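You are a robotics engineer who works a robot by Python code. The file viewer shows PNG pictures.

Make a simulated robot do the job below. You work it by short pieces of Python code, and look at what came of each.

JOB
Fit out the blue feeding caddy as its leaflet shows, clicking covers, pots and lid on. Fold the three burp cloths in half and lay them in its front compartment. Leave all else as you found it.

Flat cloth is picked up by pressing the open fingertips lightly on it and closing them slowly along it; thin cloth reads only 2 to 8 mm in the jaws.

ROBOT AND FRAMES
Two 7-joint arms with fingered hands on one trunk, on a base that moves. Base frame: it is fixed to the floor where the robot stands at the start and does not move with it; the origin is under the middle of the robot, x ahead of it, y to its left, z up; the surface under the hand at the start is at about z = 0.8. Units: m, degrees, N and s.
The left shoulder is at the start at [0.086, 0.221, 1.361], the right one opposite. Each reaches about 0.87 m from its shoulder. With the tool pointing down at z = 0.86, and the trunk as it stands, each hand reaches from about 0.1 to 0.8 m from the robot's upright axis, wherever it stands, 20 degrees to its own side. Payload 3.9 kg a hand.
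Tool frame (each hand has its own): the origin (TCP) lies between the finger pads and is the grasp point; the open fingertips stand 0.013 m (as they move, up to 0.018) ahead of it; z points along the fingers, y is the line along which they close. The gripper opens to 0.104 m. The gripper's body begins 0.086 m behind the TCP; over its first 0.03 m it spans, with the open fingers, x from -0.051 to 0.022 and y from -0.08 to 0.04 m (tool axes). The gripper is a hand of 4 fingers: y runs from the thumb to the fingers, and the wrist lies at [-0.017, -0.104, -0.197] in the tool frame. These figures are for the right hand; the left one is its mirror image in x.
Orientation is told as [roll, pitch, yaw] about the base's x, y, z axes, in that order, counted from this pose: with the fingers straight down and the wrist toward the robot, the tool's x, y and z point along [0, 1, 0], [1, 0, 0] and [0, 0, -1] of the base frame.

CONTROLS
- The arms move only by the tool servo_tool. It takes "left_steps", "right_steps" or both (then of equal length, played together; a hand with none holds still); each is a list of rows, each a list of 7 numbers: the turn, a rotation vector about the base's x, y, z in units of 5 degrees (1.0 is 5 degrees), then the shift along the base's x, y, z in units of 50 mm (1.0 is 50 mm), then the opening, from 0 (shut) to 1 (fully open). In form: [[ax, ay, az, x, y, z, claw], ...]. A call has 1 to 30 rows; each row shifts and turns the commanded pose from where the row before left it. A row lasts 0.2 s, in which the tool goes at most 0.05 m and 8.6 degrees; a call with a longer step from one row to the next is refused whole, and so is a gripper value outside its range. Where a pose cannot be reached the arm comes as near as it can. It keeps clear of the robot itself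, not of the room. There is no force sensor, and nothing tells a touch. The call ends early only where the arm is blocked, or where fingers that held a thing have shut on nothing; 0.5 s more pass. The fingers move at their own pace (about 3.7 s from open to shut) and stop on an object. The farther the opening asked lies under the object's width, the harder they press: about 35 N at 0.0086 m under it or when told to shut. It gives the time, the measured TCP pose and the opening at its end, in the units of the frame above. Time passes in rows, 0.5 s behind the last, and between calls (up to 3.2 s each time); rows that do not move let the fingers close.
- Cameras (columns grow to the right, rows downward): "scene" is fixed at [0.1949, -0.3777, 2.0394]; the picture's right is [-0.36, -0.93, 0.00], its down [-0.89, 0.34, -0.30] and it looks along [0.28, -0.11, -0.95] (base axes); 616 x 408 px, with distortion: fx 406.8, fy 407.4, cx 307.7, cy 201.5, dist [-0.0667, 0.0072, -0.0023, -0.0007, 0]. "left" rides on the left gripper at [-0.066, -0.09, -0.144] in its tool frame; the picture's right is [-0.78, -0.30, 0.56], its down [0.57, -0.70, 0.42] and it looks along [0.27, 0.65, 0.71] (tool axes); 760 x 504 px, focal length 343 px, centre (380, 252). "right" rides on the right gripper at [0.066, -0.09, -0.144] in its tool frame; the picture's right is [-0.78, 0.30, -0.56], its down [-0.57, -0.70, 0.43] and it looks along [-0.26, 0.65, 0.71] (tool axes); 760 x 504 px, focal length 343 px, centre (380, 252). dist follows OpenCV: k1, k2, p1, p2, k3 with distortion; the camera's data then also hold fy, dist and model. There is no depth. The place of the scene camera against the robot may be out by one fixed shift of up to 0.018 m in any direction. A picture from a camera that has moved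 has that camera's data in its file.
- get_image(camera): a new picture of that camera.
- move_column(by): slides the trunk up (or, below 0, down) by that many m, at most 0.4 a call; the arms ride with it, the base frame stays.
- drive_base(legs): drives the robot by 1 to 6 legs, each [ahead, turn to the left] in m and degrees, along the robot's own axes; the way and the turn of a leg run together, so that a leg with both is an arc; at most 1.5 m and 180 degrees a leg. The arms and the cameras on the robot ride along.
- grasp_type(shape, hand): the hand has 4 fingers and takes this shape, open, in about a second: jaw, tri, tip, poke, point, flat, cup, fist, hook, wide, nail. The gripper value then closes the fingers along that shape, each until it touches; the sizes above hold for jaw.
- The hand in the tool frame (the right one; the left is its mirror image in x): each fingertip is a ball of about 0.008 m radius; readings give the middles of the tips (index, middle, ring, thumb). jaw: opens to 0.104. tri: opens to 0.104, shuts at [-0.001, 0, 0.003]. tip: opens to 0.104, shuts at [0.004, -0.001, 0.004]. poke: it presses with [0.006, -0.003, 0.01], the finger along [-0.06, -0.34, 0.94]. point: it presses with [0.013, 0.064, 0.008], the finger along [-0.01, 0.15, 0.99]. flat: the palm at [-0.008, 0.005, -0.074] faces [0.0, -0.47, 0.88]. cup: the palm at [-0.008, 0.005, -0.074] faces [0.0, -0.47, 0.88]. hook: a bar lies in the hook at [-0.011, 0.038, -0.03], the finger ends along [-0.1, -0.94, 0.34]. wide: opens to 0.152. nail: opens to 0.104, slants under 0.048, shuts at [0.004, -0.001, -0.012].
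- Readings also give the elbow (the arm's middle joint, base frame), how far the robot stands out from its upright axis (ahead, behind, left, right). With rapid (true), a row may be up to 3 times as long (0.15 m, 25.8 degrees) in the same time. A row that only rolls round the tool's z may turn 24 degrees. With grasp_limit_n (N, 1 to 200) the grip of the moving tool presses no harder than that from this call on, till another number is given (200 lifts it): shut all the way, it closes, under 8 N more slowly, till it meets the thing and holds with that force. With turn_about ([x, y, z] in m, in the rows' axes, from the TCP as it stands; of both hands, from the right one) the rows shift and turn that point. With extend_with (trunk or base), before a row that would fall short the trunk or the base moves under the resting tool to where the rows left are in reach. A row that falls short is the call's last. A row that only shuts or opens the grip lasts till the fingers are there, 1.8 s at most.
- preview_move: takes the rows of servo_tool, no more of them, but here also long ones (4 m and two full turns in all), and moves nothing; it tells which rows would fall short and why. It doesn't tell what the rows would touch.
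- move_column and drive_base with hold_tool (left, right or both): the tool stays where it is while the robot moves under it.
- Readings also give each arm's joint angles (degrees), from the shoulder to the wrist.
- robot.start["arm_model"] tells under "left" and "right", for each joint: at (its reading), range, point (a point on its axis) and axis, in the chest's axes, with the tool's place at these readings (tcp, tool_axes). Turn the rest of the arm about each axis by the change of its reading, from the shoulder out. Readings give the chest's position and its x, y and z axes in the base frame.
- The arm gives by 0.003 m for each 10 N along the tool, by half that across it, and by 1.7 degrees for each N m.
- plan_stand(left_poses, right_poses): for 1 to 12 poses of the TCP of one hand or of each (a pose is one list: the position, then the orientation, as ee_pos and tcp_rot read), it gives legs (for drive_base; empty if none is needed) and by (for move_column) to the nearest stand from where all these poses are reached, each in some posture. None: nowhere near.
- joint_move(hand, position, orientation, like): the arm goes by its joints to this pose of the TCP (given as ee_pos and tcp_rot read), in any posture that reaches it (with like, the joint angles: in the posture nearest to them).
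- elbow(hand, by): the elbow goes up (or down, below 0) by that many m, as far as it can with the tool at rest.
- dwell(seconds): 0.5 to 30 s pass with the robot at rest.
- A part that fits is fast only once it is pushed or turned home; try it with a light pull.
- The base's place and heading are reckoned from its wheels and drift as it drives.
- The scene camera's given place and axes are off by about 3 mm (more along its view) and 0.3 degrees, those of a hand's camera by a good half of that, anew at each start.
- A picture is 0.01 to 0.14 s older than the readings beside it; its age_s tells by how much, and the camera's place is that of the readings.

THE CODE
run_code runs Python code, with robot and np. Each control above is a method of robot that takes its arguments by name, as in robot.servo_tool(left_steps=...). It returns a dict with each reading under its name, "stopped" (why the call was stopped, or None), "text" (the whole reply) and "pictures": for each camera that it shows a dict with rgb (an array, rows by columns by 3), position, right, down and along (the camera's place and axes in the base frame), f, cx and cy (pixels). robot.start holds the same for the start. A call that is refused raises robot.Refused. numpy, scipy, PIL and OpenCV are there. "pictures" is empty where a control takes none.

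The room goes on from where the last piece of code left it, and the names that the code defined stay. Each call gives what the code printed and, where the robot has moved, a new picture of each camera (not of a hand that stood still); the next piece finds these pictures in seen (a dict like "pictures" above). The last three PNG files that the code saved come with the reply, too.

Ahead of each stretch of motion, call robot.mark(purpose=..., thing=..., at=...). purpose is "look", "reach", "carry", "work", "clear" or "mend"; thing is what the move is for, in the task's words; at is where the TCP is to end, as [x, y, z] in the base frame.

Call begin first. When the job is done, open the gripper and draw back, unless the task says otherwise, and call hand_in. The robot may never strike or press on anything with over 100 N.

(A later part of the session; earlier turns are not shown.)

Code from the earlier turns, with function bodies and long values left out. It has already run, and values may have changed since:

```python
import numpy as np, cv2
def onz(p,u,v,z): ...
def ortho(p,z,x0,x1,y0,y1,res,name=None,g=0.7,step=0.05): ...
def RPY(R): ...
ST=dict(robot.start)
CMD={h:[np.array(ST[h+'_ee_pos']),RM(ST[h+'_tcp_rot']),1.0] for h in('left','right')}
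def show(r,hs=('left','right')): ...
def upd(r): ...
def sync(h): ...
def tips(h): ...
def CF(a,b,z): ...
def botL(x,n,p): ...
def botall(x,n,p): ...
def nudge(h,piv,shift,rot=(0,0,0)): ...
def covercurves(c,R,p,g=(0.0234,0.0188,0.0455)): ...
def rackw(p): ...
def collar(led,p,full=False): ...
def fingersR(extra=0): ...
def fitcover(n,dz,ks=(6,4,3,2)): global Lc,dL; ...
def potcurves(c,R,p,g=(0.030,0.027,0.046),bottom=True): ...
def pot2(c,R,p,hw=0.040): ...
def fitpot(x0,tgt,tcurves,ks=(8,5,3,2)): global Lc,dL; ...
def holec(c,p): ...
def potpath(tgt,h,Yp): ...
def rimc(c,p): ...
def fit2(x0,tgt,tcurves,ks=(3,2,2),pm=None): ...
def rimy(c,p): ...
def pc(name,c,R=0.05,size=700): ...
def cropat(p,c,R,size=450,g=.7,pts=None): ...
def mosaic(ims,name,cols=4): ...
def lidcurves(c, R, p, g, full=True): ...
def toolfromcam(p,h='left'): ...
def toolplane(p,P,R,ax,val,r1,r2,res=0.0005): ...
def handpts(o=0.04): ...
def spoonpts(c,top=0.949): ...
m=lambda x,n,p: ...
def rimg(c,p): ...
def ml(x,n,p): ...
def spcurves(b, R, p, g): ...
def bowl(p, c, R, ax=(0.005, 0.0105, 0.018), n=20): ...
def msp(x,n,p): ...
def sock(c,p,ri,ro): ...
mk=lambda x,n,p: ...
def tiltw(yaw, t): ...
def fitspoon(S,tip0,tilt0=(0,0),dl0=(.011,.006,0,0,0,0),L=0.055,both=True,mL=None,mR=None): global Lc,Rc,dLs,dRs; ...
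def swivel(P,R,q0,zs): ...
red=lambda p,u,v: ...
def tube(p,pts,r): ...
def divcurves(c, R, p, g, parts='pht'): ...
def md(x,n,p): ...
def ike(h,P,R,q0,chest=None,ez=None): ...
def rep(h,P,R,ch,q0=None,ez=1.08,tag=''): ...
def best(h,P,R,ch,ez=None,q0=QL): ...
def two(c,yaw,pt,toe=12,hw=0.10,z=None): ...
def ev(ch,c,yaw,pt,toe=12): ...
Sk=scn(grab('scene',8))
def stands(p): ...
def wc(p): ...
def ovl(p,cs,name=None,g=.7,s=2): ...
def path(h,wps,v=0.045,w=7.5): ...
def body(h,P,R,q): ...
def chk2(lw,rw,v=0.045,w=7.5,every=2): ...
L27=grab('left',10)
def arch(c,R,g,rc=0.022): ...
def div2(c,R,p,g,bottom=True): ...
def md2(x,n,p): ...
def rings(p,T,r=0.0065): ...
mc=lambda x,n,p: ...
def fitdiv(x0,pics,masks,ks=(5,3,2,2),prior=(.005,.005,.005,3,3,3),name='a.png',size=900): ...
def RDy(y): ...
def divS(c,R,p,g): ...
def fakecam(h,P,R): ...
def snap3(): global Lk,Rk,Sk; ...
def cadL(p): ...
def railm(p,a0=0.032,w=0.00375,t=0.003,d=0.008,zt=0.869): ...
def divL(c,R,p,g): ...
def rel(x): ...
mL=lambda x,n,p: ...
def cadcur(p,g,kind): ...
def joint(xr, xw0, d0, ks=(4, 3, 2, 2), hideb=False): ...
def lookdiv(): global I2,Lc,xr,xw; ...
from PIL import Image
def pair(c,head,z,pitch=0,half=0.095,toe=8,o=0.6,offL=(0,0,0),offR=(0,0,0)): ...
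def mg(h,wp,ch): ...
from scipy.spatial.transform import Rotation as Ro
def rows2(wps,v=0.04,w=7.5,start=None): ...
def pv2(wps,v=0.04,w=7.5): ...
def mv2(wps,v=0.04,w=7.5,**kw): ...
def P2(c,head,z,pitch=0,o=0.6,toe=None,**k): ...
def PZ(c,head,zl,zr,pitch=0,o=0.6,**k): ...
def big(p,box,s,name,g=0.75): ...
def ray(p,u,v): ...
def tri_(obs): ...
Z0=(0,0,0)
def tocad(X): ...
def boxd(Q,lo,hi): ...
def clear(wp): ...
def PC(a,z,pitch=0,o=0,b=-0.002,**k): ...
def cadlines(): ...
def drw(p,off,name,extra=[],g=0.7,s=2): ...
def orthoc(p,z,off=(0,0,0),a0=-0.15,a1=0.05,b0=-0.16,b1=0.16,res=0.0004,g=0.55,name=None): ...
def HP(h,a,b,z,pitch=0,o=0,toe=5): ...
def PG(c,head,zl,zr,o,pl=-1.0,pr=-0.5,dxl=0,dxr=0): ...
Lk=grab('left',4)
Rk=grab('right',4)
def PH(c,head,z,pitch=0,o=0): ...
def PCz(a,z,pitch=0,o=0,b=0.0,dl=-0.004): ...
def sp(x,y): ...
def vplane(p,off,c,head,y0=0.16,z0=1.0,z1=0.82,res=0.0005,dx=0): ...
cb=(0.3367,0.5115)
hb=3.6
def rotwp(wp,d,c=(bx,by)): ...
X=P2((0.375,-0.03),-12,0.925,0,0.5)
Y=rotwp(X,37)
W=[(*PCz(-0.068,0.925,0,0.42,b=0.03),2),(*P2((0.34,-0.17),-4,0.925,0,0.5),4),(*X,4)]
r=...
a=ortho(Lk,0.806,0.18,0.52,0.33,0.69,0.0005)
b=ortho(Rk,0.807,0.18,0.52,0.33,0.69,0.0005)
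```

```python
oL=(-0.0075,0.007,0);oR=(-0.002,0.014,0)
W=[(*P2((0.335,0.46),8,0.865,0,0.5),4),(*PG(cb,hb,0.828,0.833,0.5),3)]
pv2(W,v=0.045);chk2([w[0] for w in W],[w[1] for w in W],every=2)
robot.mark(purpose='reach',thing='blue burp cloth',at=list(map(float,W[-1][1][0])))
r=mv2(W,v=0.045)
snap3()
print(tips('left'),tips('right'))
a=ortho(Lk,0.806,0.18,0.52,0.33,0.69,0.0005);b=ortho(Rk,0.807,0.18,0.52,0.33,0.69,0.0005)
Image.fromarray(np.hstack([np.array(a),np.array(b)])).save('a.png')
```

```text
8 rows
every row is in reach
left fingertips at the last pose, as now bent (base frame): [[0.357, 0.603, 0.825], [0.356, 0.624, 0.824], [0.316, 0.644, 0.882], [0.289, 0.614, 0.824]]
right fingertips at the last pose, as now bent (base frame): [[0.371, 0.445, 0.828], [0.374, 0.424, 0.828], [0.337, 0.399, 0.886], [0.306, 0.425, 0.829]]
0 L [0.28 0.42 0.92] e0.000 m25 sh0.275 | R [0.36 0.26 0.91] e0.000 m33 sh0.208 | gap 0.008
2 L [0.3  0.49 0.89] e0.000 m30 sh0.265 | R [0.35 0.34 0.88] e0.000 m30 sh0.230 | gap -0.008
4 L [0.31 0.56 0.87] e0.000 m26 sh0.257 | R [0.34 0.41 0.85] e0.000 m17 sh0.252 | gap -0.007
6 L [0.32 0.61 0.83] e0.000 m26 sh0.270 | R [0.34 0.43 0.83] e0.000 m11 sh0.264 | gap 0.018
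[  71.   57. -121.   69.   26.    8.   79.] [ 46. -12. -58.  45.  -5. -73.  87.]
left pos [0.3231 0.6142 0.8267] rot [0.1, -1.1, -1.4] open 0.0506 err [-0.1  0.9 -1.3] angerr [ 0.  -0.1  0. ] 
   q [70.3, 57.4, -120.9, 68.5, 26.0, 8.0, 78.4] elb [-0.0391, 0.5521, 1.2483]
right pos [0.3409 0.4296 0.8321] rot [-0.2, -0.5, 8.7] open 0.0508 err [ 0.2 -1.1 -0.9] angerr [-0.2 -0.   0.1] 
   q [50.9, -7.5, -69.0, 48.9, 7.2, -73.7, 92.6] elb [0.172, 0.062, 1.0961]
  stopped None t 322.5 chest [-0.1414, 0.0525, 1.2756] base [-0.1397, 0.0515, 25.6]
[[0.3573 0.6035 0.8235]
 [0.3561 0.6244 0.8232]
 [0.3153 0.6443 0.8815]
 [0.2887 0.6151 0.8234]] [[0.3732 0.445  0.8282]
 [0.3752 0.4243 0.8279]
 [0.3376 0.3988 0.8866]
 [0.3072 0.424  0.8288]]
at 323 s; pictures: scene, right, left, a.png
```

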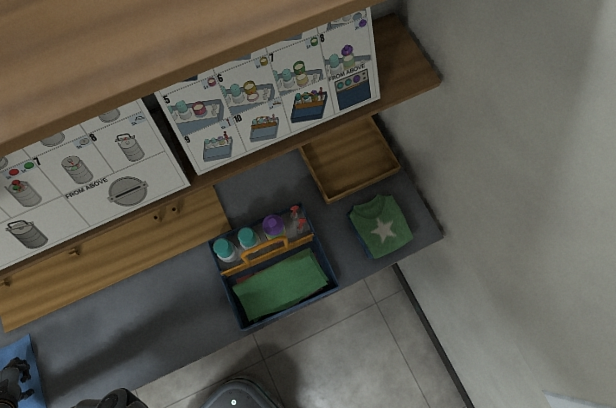

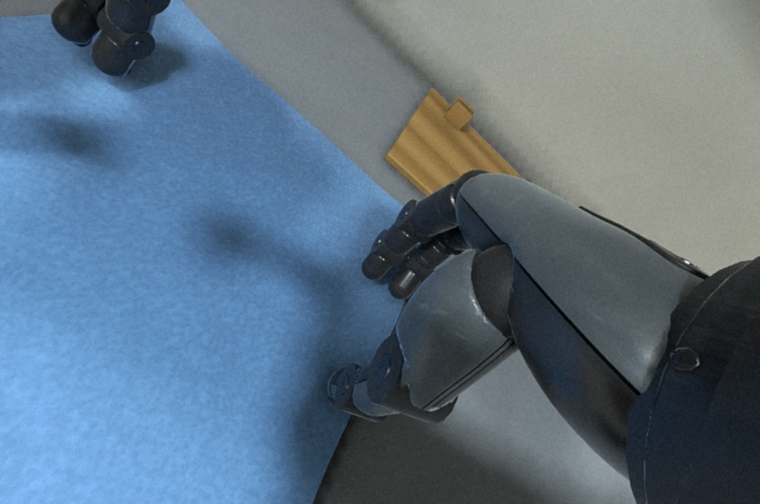

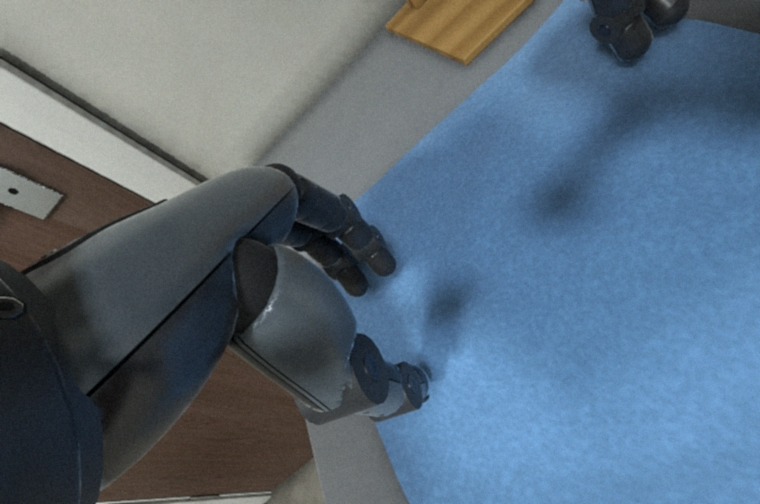

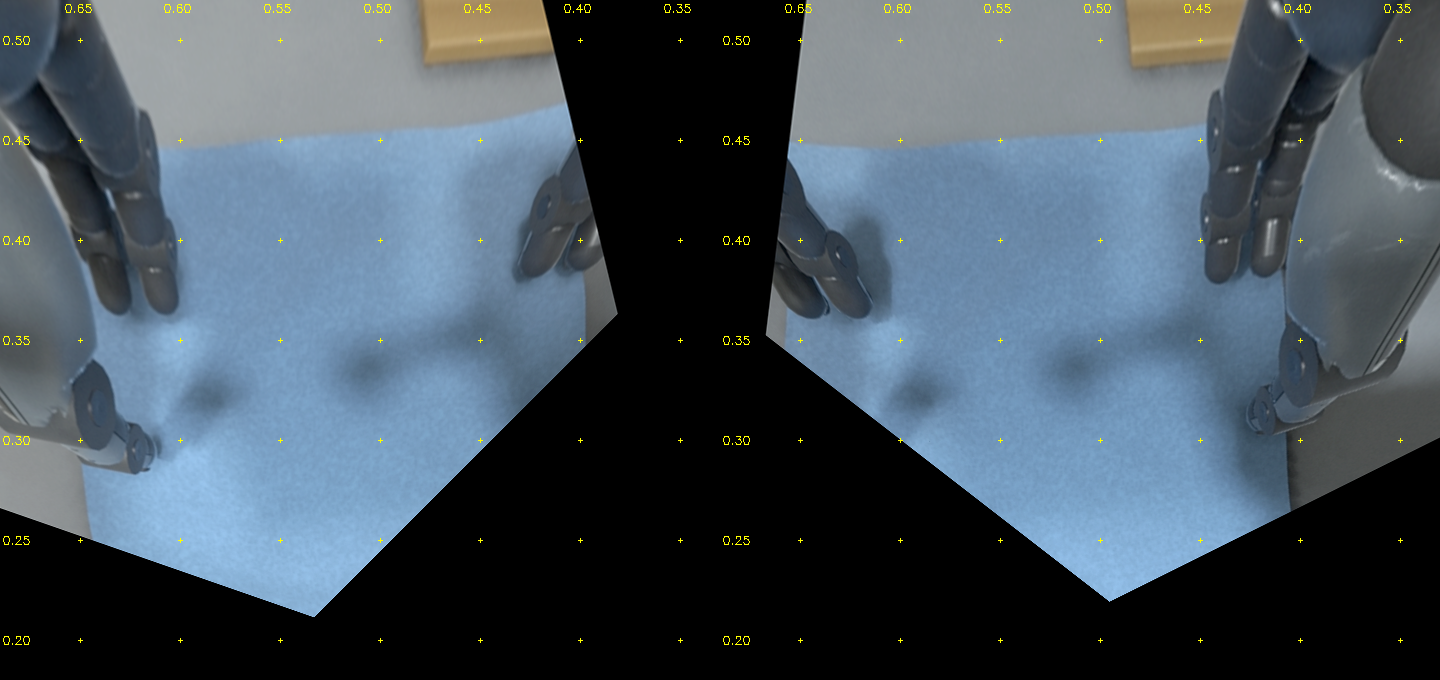

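```python
def PB(zl,zr,o):
    l,r_=PG(cb,hb,zl,zr,o,pl=-0.6,pr=-0.3)
    return (l[0]+[-0.001,0.006,0],l[1],o),(r_[0]+[-0.0048,0.004,0],r_[1],o)
robot.mark(purpose='reach',thing='blue burp cloth',at=list(map(float,PB(0.8145,0.818,0.5)[1][0])))
r=mv2([(*PB(0.823,0.827,0.5),1),(*PB(0.8145,0.818,0.5),2)])
print(tips('left'),tips('right'))
```

```text
left pos [0.3216 0.6198 0.8147] rot [0.2, -0.7, -1.4] open 0.0514 err [-0.6  0.5  0.2] angerr [ 0.1 -0.1  0. ] 
   q [68.8, 55.4, -121.2, 65.0, 26.7, 9.3, 78.1] elb [-0.034, 0.5481, 1.238]
right pos [0.3348 0.4347 0.8181] rot [-0.2, -0.5, 8.7] open 0.0525 err [-1.1  0.   0.1] angerr [-0.1 -0.2  0.1] 
   q [53.8, -8.5, -75.4, 45.1, 12.9, -70.9, 96.5] elb [0.172, 0.0709, 1.105]
  stopped None t 324.4 chest [-0.1418, 0.0526, 1.2761] base [-0.1397, 0.0515, 25.6]
[[0.3558 0.6091 0.8113]
 [0.3546 0.63   0.811 ]
 [0.3142 0.6498 0.8696]
 [0.2865 0.6207 0.8115]] [[0.3671 0.4501 0.8142]
 [0.3694 0.4288 0.8158]
 [0.3315 0.4039 0.8726]
 [0.3011 0.4291 0.8148]]
at 324 s; pictures: scene, right, left
```

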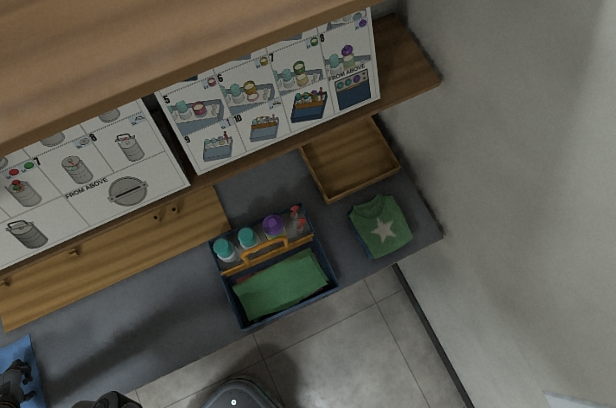

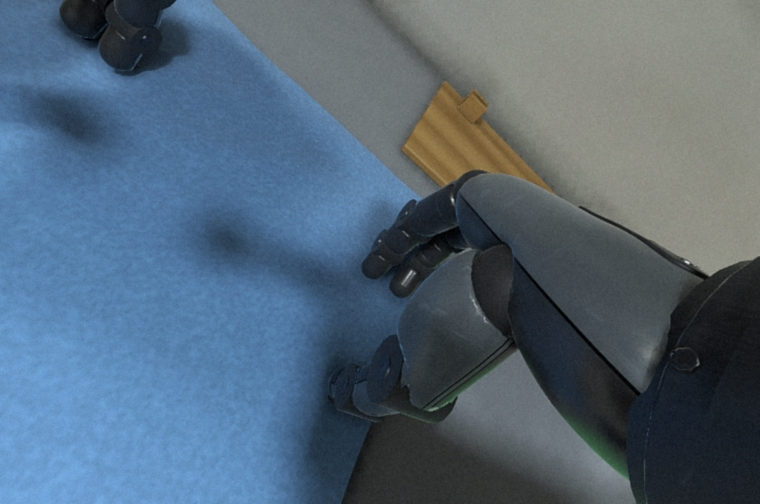

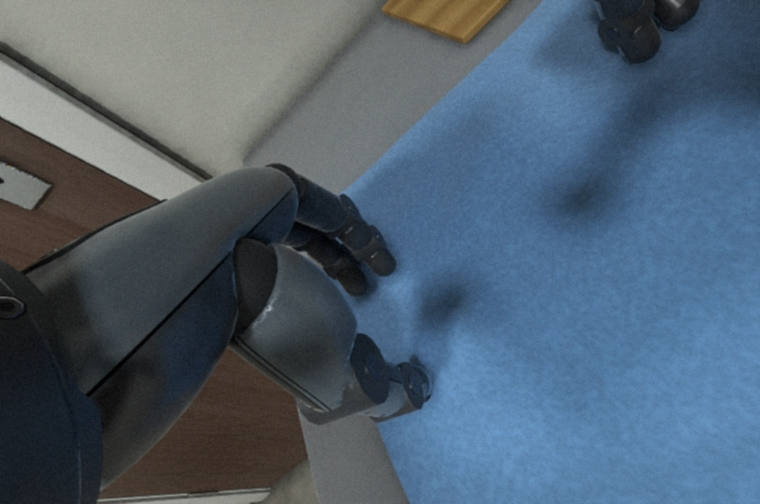

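```python
robot.mark(purpose='work',thing='blue burp cloth',at=list(map(float,PB(0.814,0.817,0)[1][0])))
r=mv2([(*PB(0.8139,0.8171,0.46),1),(*PB(0.8137,0.8169,0.0),11),(None,None,2)],grasp_limit_n=25)
print(ST['left_fingertips'],ST['right_fingertips'])
snap3()
a=ortho(Lk,0.804,0.18,0.52,0.33,0.69,0.0005);b=ortho(Rk,0.807,0.18,0.52,0.33,0.69,0.0005)
Image.fromarray(np.hstack([np.array(a),np.array(b)])).save('a.png')
```

```text
left pos [0.3223 0.6191 0.8138] rot [0.2, -0.7, -1.4] open 0.0059 err [ 0.1 -0.2  0.1] angerr [ 0.1 -0.1  0. ] 
   q [68.8, 55.4, -121.2, 64.9, 26.8, 9.4, 78.1] elb [-0.0341, 0.548, 1.2372]
right pos [0.3354 0.4346 0.8172] rot [-0.2, -0.6, 8.7] open 0.009 err [-0.5 -0.1  0.3] angerr [-0.1 -0.3  0.1] 
   q [54.8, -7.9, -77.3, 45.5, 14.8, -70.8, 97.5] elb [0.175, 0.0709, 1.107]
  stopped None t 328.8 chest [-0.1418, 0.0524, 1.2753] base [-0.1397, 0.0515, 25.6]
[[-0.0085, 0.0118, 0.0037], [0.0105, 0.009, 0.0022], [0.0296, -0.0048, -0.064], [-0.0001, -0.0042, 0.001]] [[0.008, 0.0126, 0.0037], [-0.0111, 0.0102, 0.0026], [-0.0296, -0.0051, -0.0636], [0.0015, -0.0048, 0.001]]
at 329 s; pictures: scene, right, left, a.png
```

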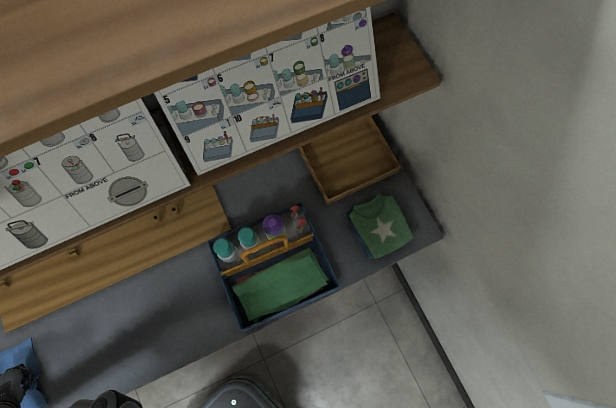

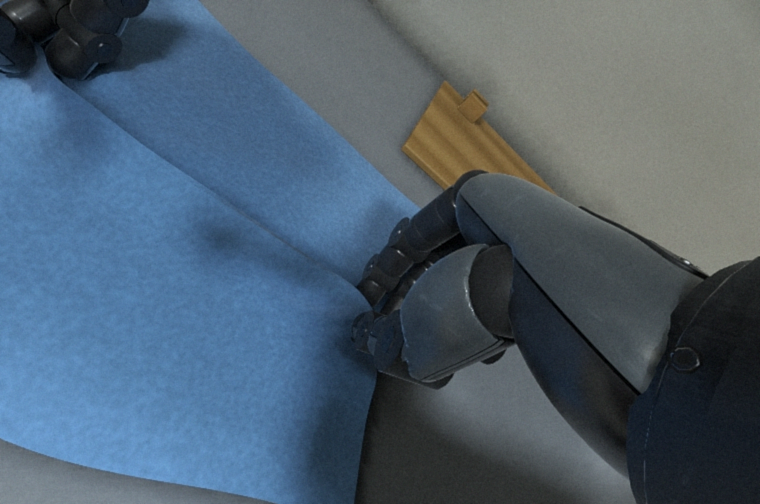

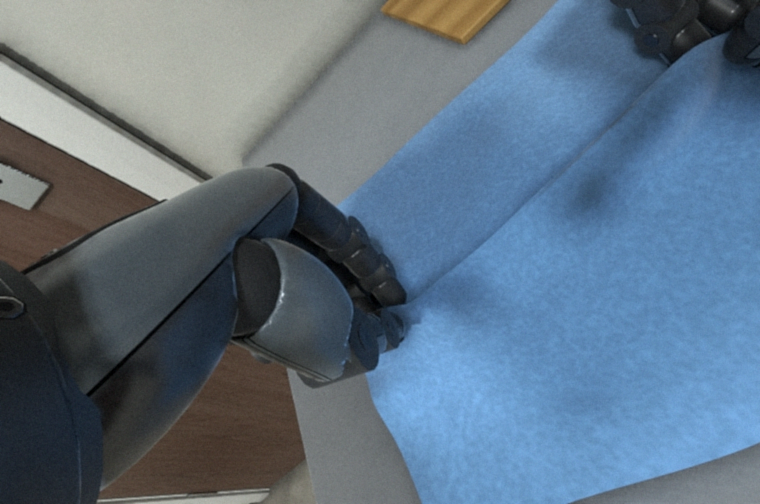

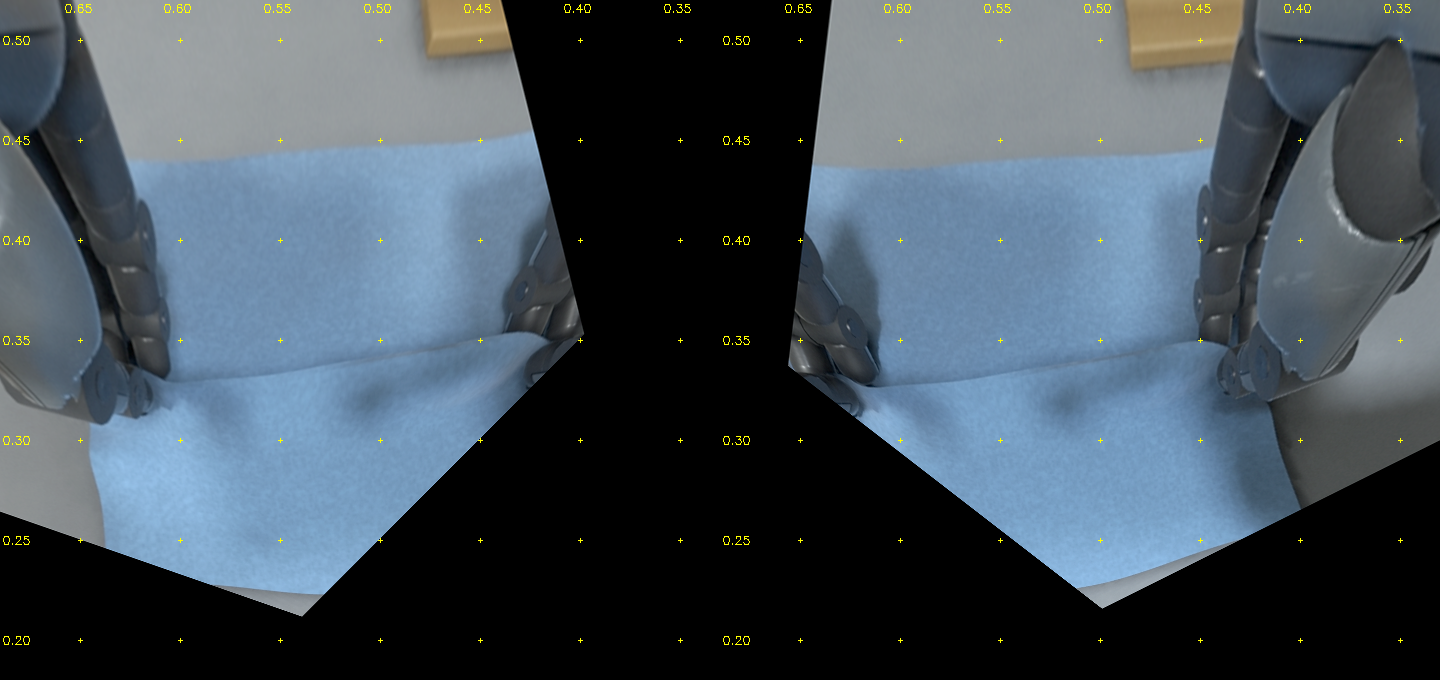

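```python
def rigid(c,dh,z,dl=0.0):
    l,r_=CMD['left'],CMD['right'];m=(l[0]+r_[0])/2;Rz=Ro.from_euler('z',dh,degrees=True).as_matrix()
    out=[]
    for t,d in ((l,dl),(r_,0)):
        P=Rz@(t[0]-m);P[:2]+=c;P[2]=t[0][2]-r_[0][2]+z+d
        out.append((P,Rz@t[1],t[2]))
    return tuple(out)
m=((CMD['left'][0]+CMD['right'][0])/2)[:2];print(m)
W=[(*rigid(m,0,0.835),2),(*rigid(m,0,0.925),4),(*rigid(m+[0,-0.04],3,0.965),2),(*rigid((0.325,0.31),20,0.99),5)]
pv2(W)
robot.mark(purpose='carry',thing='blue burp cloth',at=list(map(float,W[-1][1][0])))
r=mv2(W)
print(ST['left_fingertips'],ST['right_fingertips'])
```

```text
[0.329 0.527]
13 rows
every row is in reach
left fingertips at the last pose, as now bent (base frame): [[0.301, 0.391, 0.983], [0.292, 0.408, 0.985], [0.272, 0.421, 1.051], [0.282, 0.393, 0.986]]
right fingertips at the last pose, as now bent (base frame): [[0.37, 0.238, 0.987], [0.378, 0.221, 0.987], [0.372, 0.196, 1.053], [0.358, 0.223, 0.988]]
left pos [0.287  0.3944 0.9873] rot [0.0, -0.5, 18.4] open 0.0044 err [-0.  -0.   0.5] angerr [-0.1  0.1 -0.2] 
   q [95.4, 69.4, -119.8, 127.9, 31.2, -47.7, 101.6] elb [-0.0612, 0.5541, 1.3641]
right pos [0.3629 0.2238 0.9892] rot [-0.3, -0.2, 28.8] open 0.0086 err [-0.1 -1.8 -0.8] angerr [-0.3 -0.   0.2] 
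   q [44.6, 49.5, -62.9, 123.6, 25.3, -81.9, 75.9] elb [0.279, -0.1899, 1.1541]
  stopped None t 332.6 chest [-0.1416, 0.053, 1.2757] base [-0.1397, 0.0515, 25.6]
[[-0.0083, 0.0107, 0.0041], [0.0114, 0.0092, 0.0032], [0.0296, -0.0048, -0.064], [0.0008, -0.0049, 0.0014]] [[0.008, 0.0126, 0.0037], [-0.0108, 0.0098, 0.0026], [-0.0296, -0.0051, -0.0636], [0.0016, -0.005, 0.0007]]
at 333 s; pictures: scene, right, left
```

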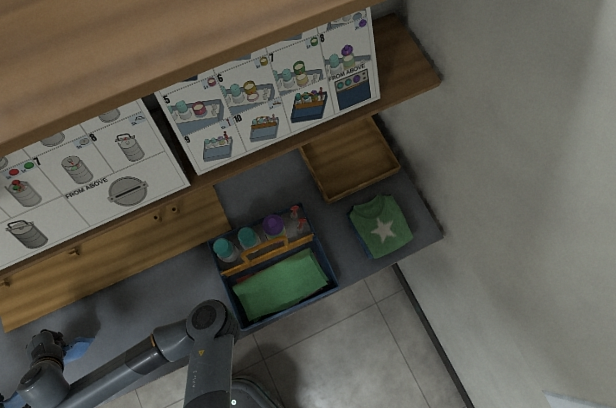

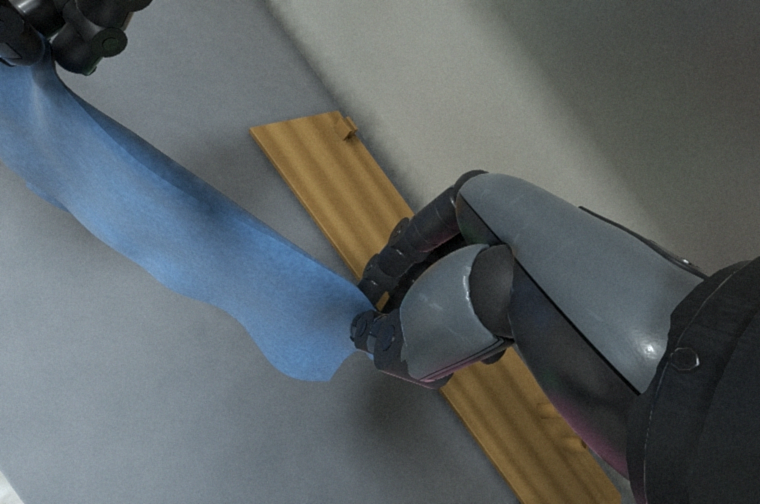

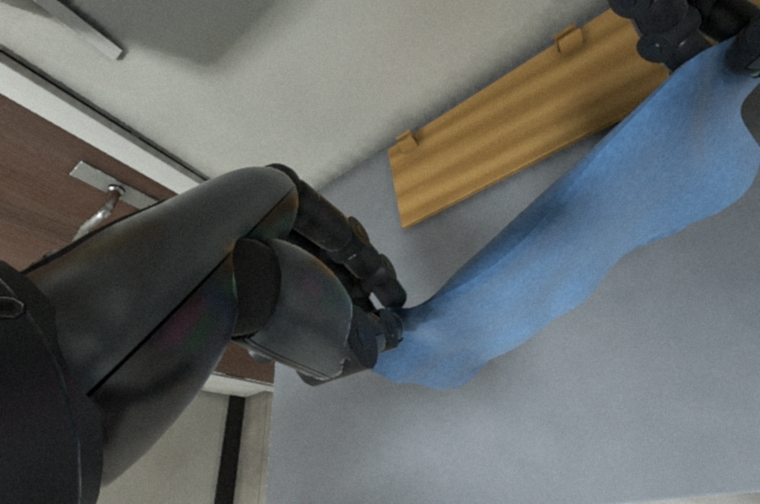

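```python
robot.mark(purpose='carry',thing='blue burp cloth',at=[0.362,-0.12,0.99])
cmd0={h:[CMD[h][0].copy(),CMD[h][1].copy(),CMD[h][2]] for h in CMD};hd0=ST['robot x, y, heading'][2]
r=robot.drive_base(legs=[[0,-38]]);upd(r);sync('left');sync('right');show(r)
print(CMD['left'][2],CMD['right'][2])
snap3()
big(Sk,(100,260,250,370),8,'c.png',g=0.6);big(Lk,(330,20,760,440),3,'a.png',g=0.6);big(Rk,(0,20,430,430),3,'b.png',g=0.6)
```

```text
left pos [0.4061 0.0501 0.9875] rot [0.0, -0.5, -20.3] open 0.0044 err [0. 0. 0.] angerr [0. 0. 0.] 
   q [95.2, 69.4, -119.6, 128.0, 31.2, -47.8, 101.6] elb [0.2351, 0.3939, 1.363]
right pos [ 0.3595 -0.1297  0.9894] rot [0.0, -0.5, -10.0] open 0.0084 err [0. 0. 0.] angerr [0. 0. 0.] 
   q [44.4, 49.5, -62.8, 123.6, 24.9, -81.7, 76.0] elb [0.0339, -0.3989, 1.1531]
  stopped None t 335.5 chest [-0.1413, 0.0518, 1.2756] base [-0.1409, 0.05, -13.4]
0.0 0.0
at 336 s; pictures: scene, right, left, c.png, a.png, b.png
```

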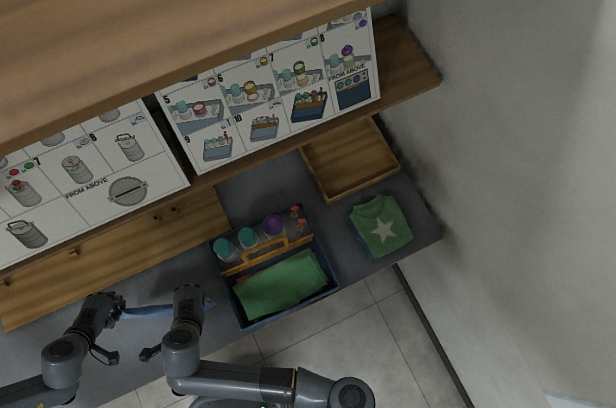

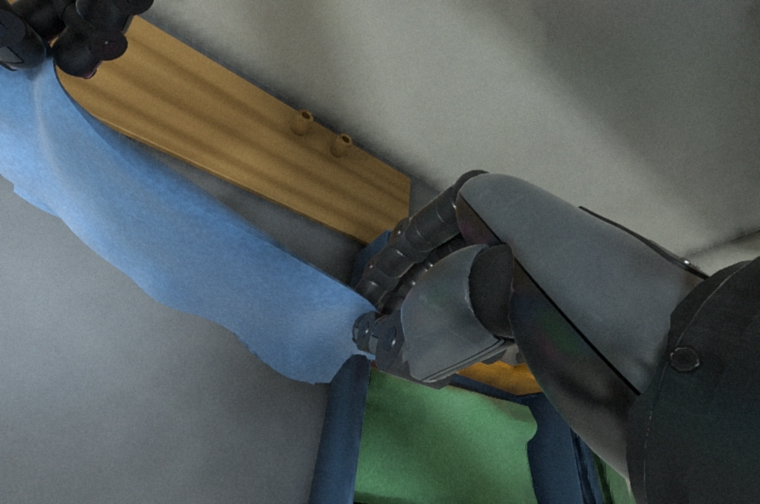

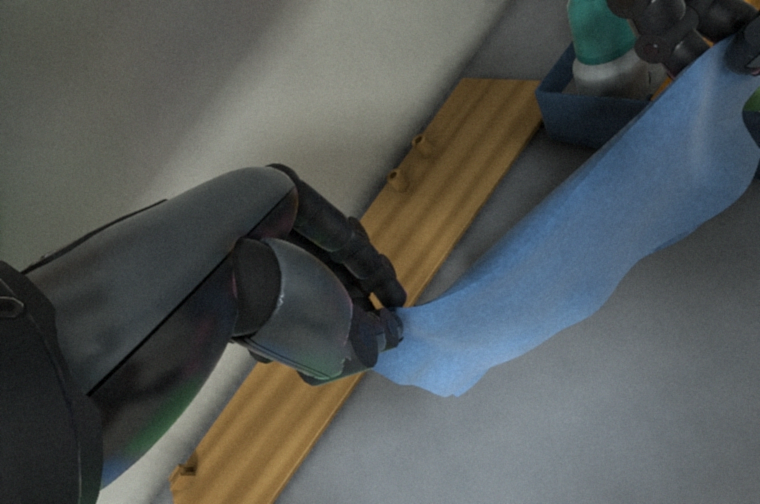

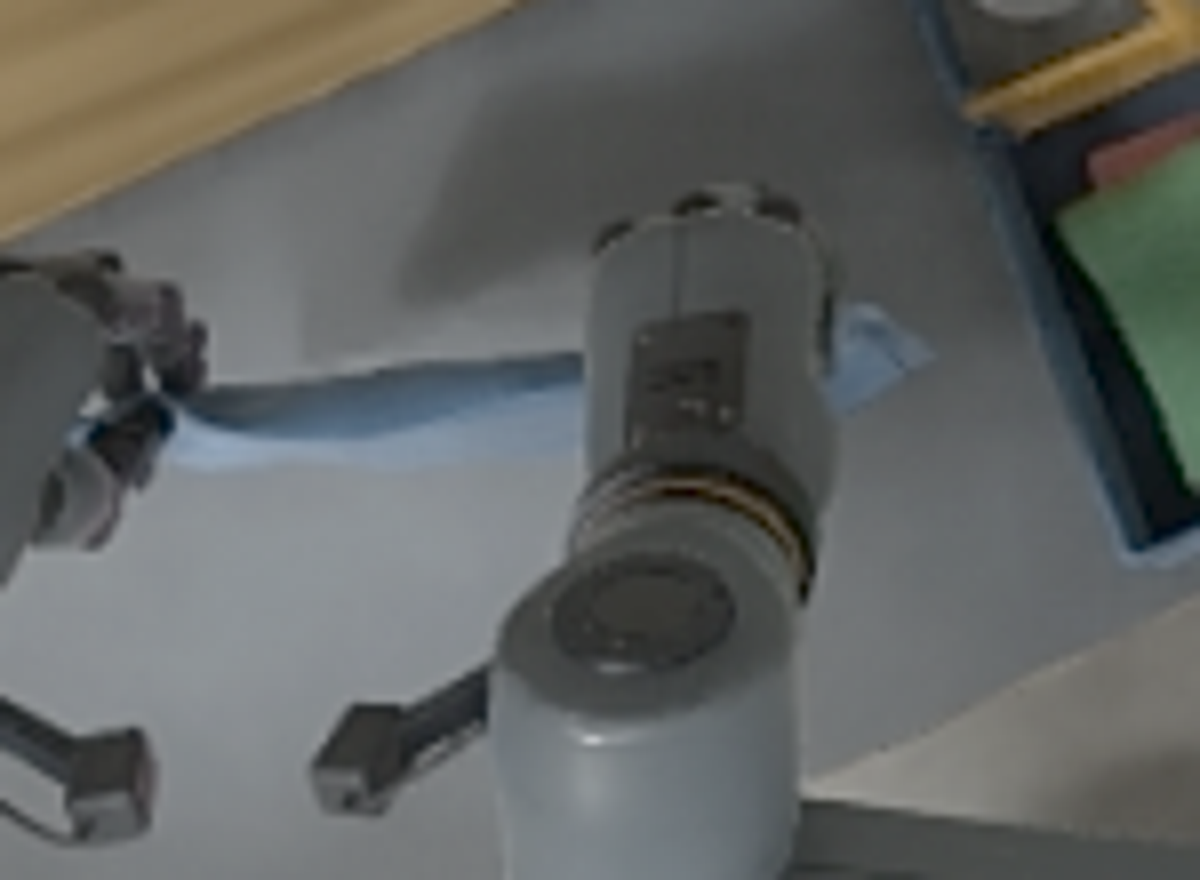

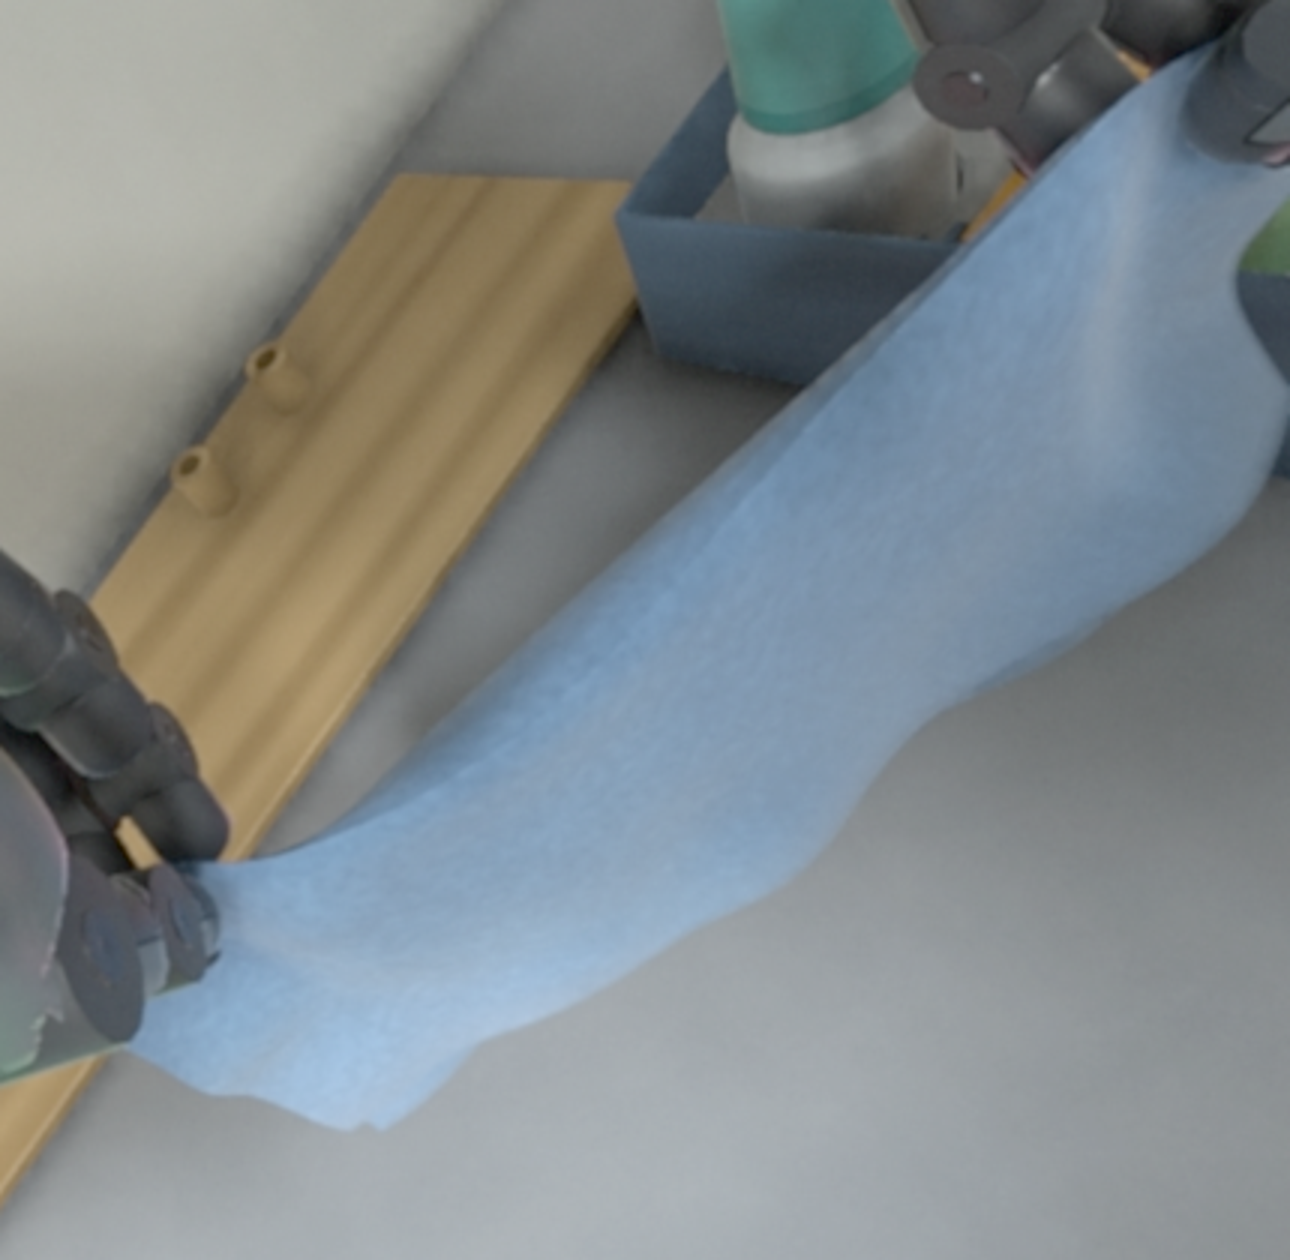

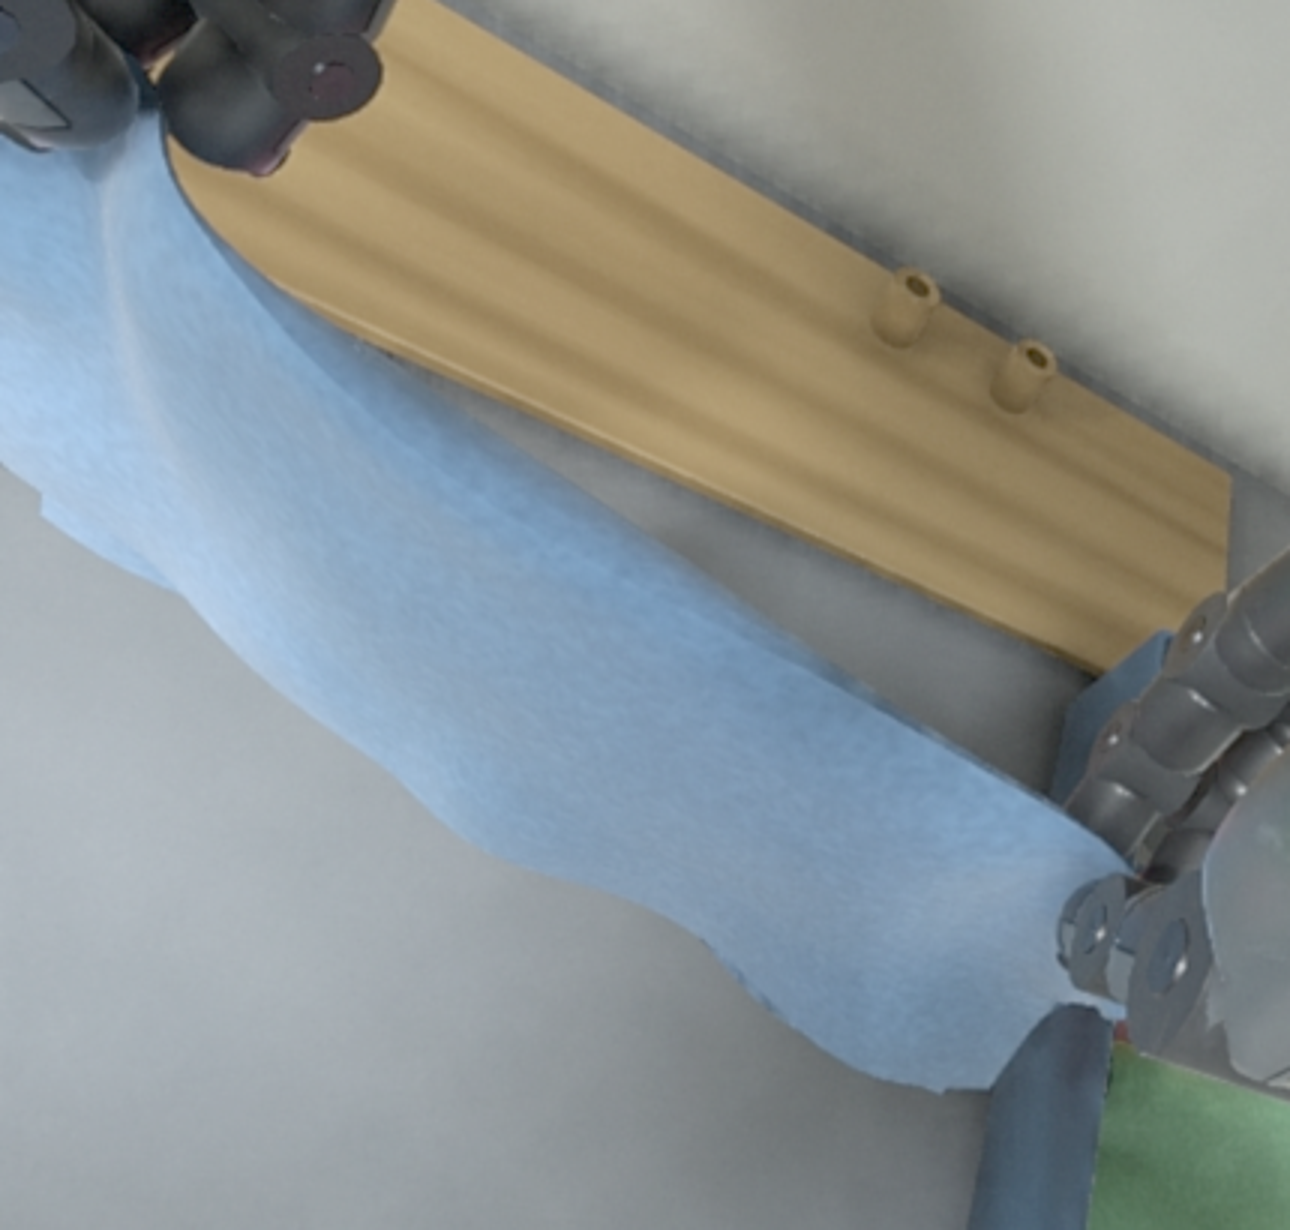

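```python
oL=(-0.002,0,0);oR=(0.003,0.003,0)
print('far left',tri_([(Lk,(457.2,396.2),(-0.002,0,-0.003)),(Rk,(13.5,190.5),oR)]))
print('far right',tri_([(Rk,(329.5,382.5),oR),(Sk,(100+935/8-.5,260+355/8-.5),Z0)]))
print('mid edge',tri_([(Lk,(330+925/3,20+722/3),(-0.002,0,-0.003)),(Rk,(690/3,20+932/3),oR)]))
drw(Lk,(-0.002,0,-0.003),'a.png');drw(Rk,oR,'b.png')
```

```text
far left (array([0.4061, 0.0764, 0.8572]), [0.0003, 0.0003])
far right (array([ 0.3524, -0.167 ,  0.8733]), [0.0002, 0.0002])
mid edge (array([ 0.367 , -0.0827,  0.8632]), [0.0004, 0.0004])
at 336 s; pictures: a.png, b.png
```

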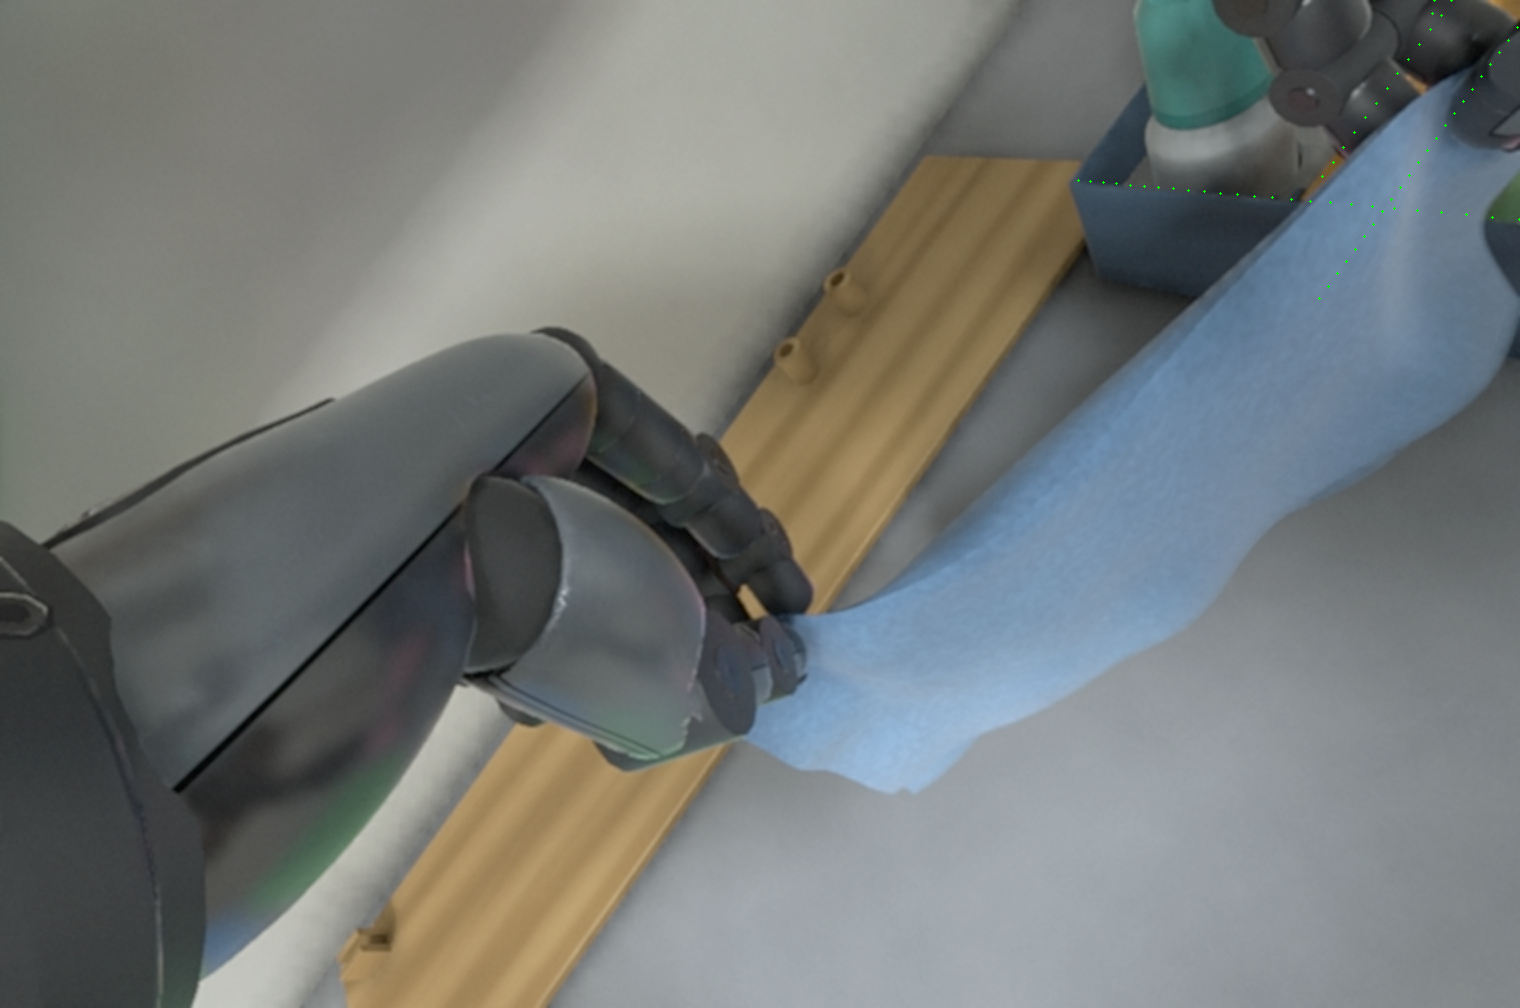

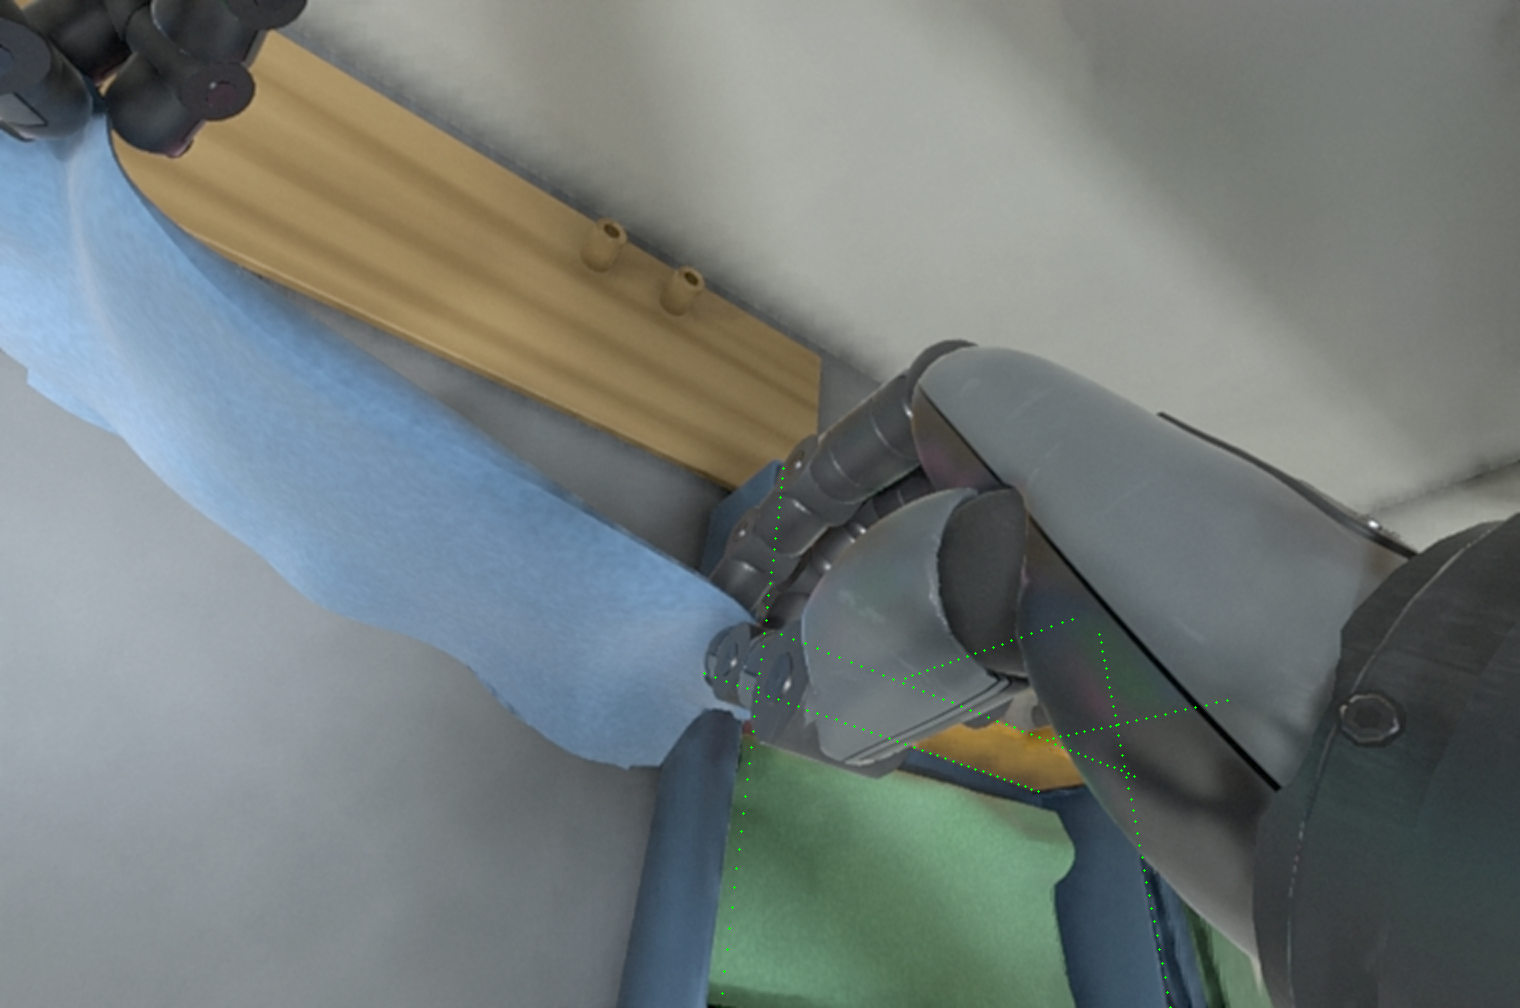

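```python
def PCz(a,z,pitch=0,o=0,b=0.0,dl=-0.002): return PZ(CF(a,b,0)[:2],3,z+dl,z,pitch,o)
W=[(*PZ((0.365,-0.055),-10,1.017,1.019,0,0),2),(*PZ((0.325,-0.17),0,1.02,1.022,0,0),4),(*PCz(-0.1,1.02,0,b=0.025),5),(*PCz(-0.103,1.01,0,b=0.002),2),(*PCz(-0.106,0.975,2,b=0.002),2)]
pv2(W)
o,c=rows2(W)
robot.mark(purpose='carry',thing='blue burp cloth',at=list(map(float,W[-1][1][0])))
r=mv2(W)
snap3()
big(Sk,(215,235,355,345),9,'c.png',g=0.6)
drw(Lk,(-0.002,0,-0.003),'a.png');drw(Rk,oR,'b.png')
```

```text
15 rows
every row is in reach
left fingertips at the last pose, as now bent (base frame): [[0.303, -0.266, 0.968], [0.301, -0.247, 0.969], [0.291, -0.228, 1.037], [0.287, -0.257, 0.972]]
right fingertips at the last pose, as now bent (base frame): [[0.319, -0.434, 0.972], [0.319, -0.453, 0.972], [0.309, -0.474, 1.039], [0.302, -0.445, 0.974]]
left pos [ 0.2934 -0.2572  0.9725] rot [-0.1, 1.8, -1.9] open 0.0034 err [ 1.8  2.  -0.5] angerr [ 0.1 -0.2  0.1] 
   q [99.0, 5.2, -101.2, 87.9, 63.0, -76.7, 123.2] elb [0.241, 0.086, 1.308]
right pos [ 0.3075 -0.4438  0.9754] rot [0.1, 2.1, 7.8] open 0.0084 err [1.  2.1 0.4] angerr [-0.1  0.1 -0.2] 
   q [28.2, 92.8, -47.3, 112.2, 78.7, -35.0, 12.7] elb [-0.1203, -0.473, 1.2902]
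  stopped None t 340.6 chest [-0.1414, 0.0522, 1.2754] base [-0.1409, 0.05, -13.4]
at 342 s; pictures: scene, right, left, c.png, a.png, b.png
```

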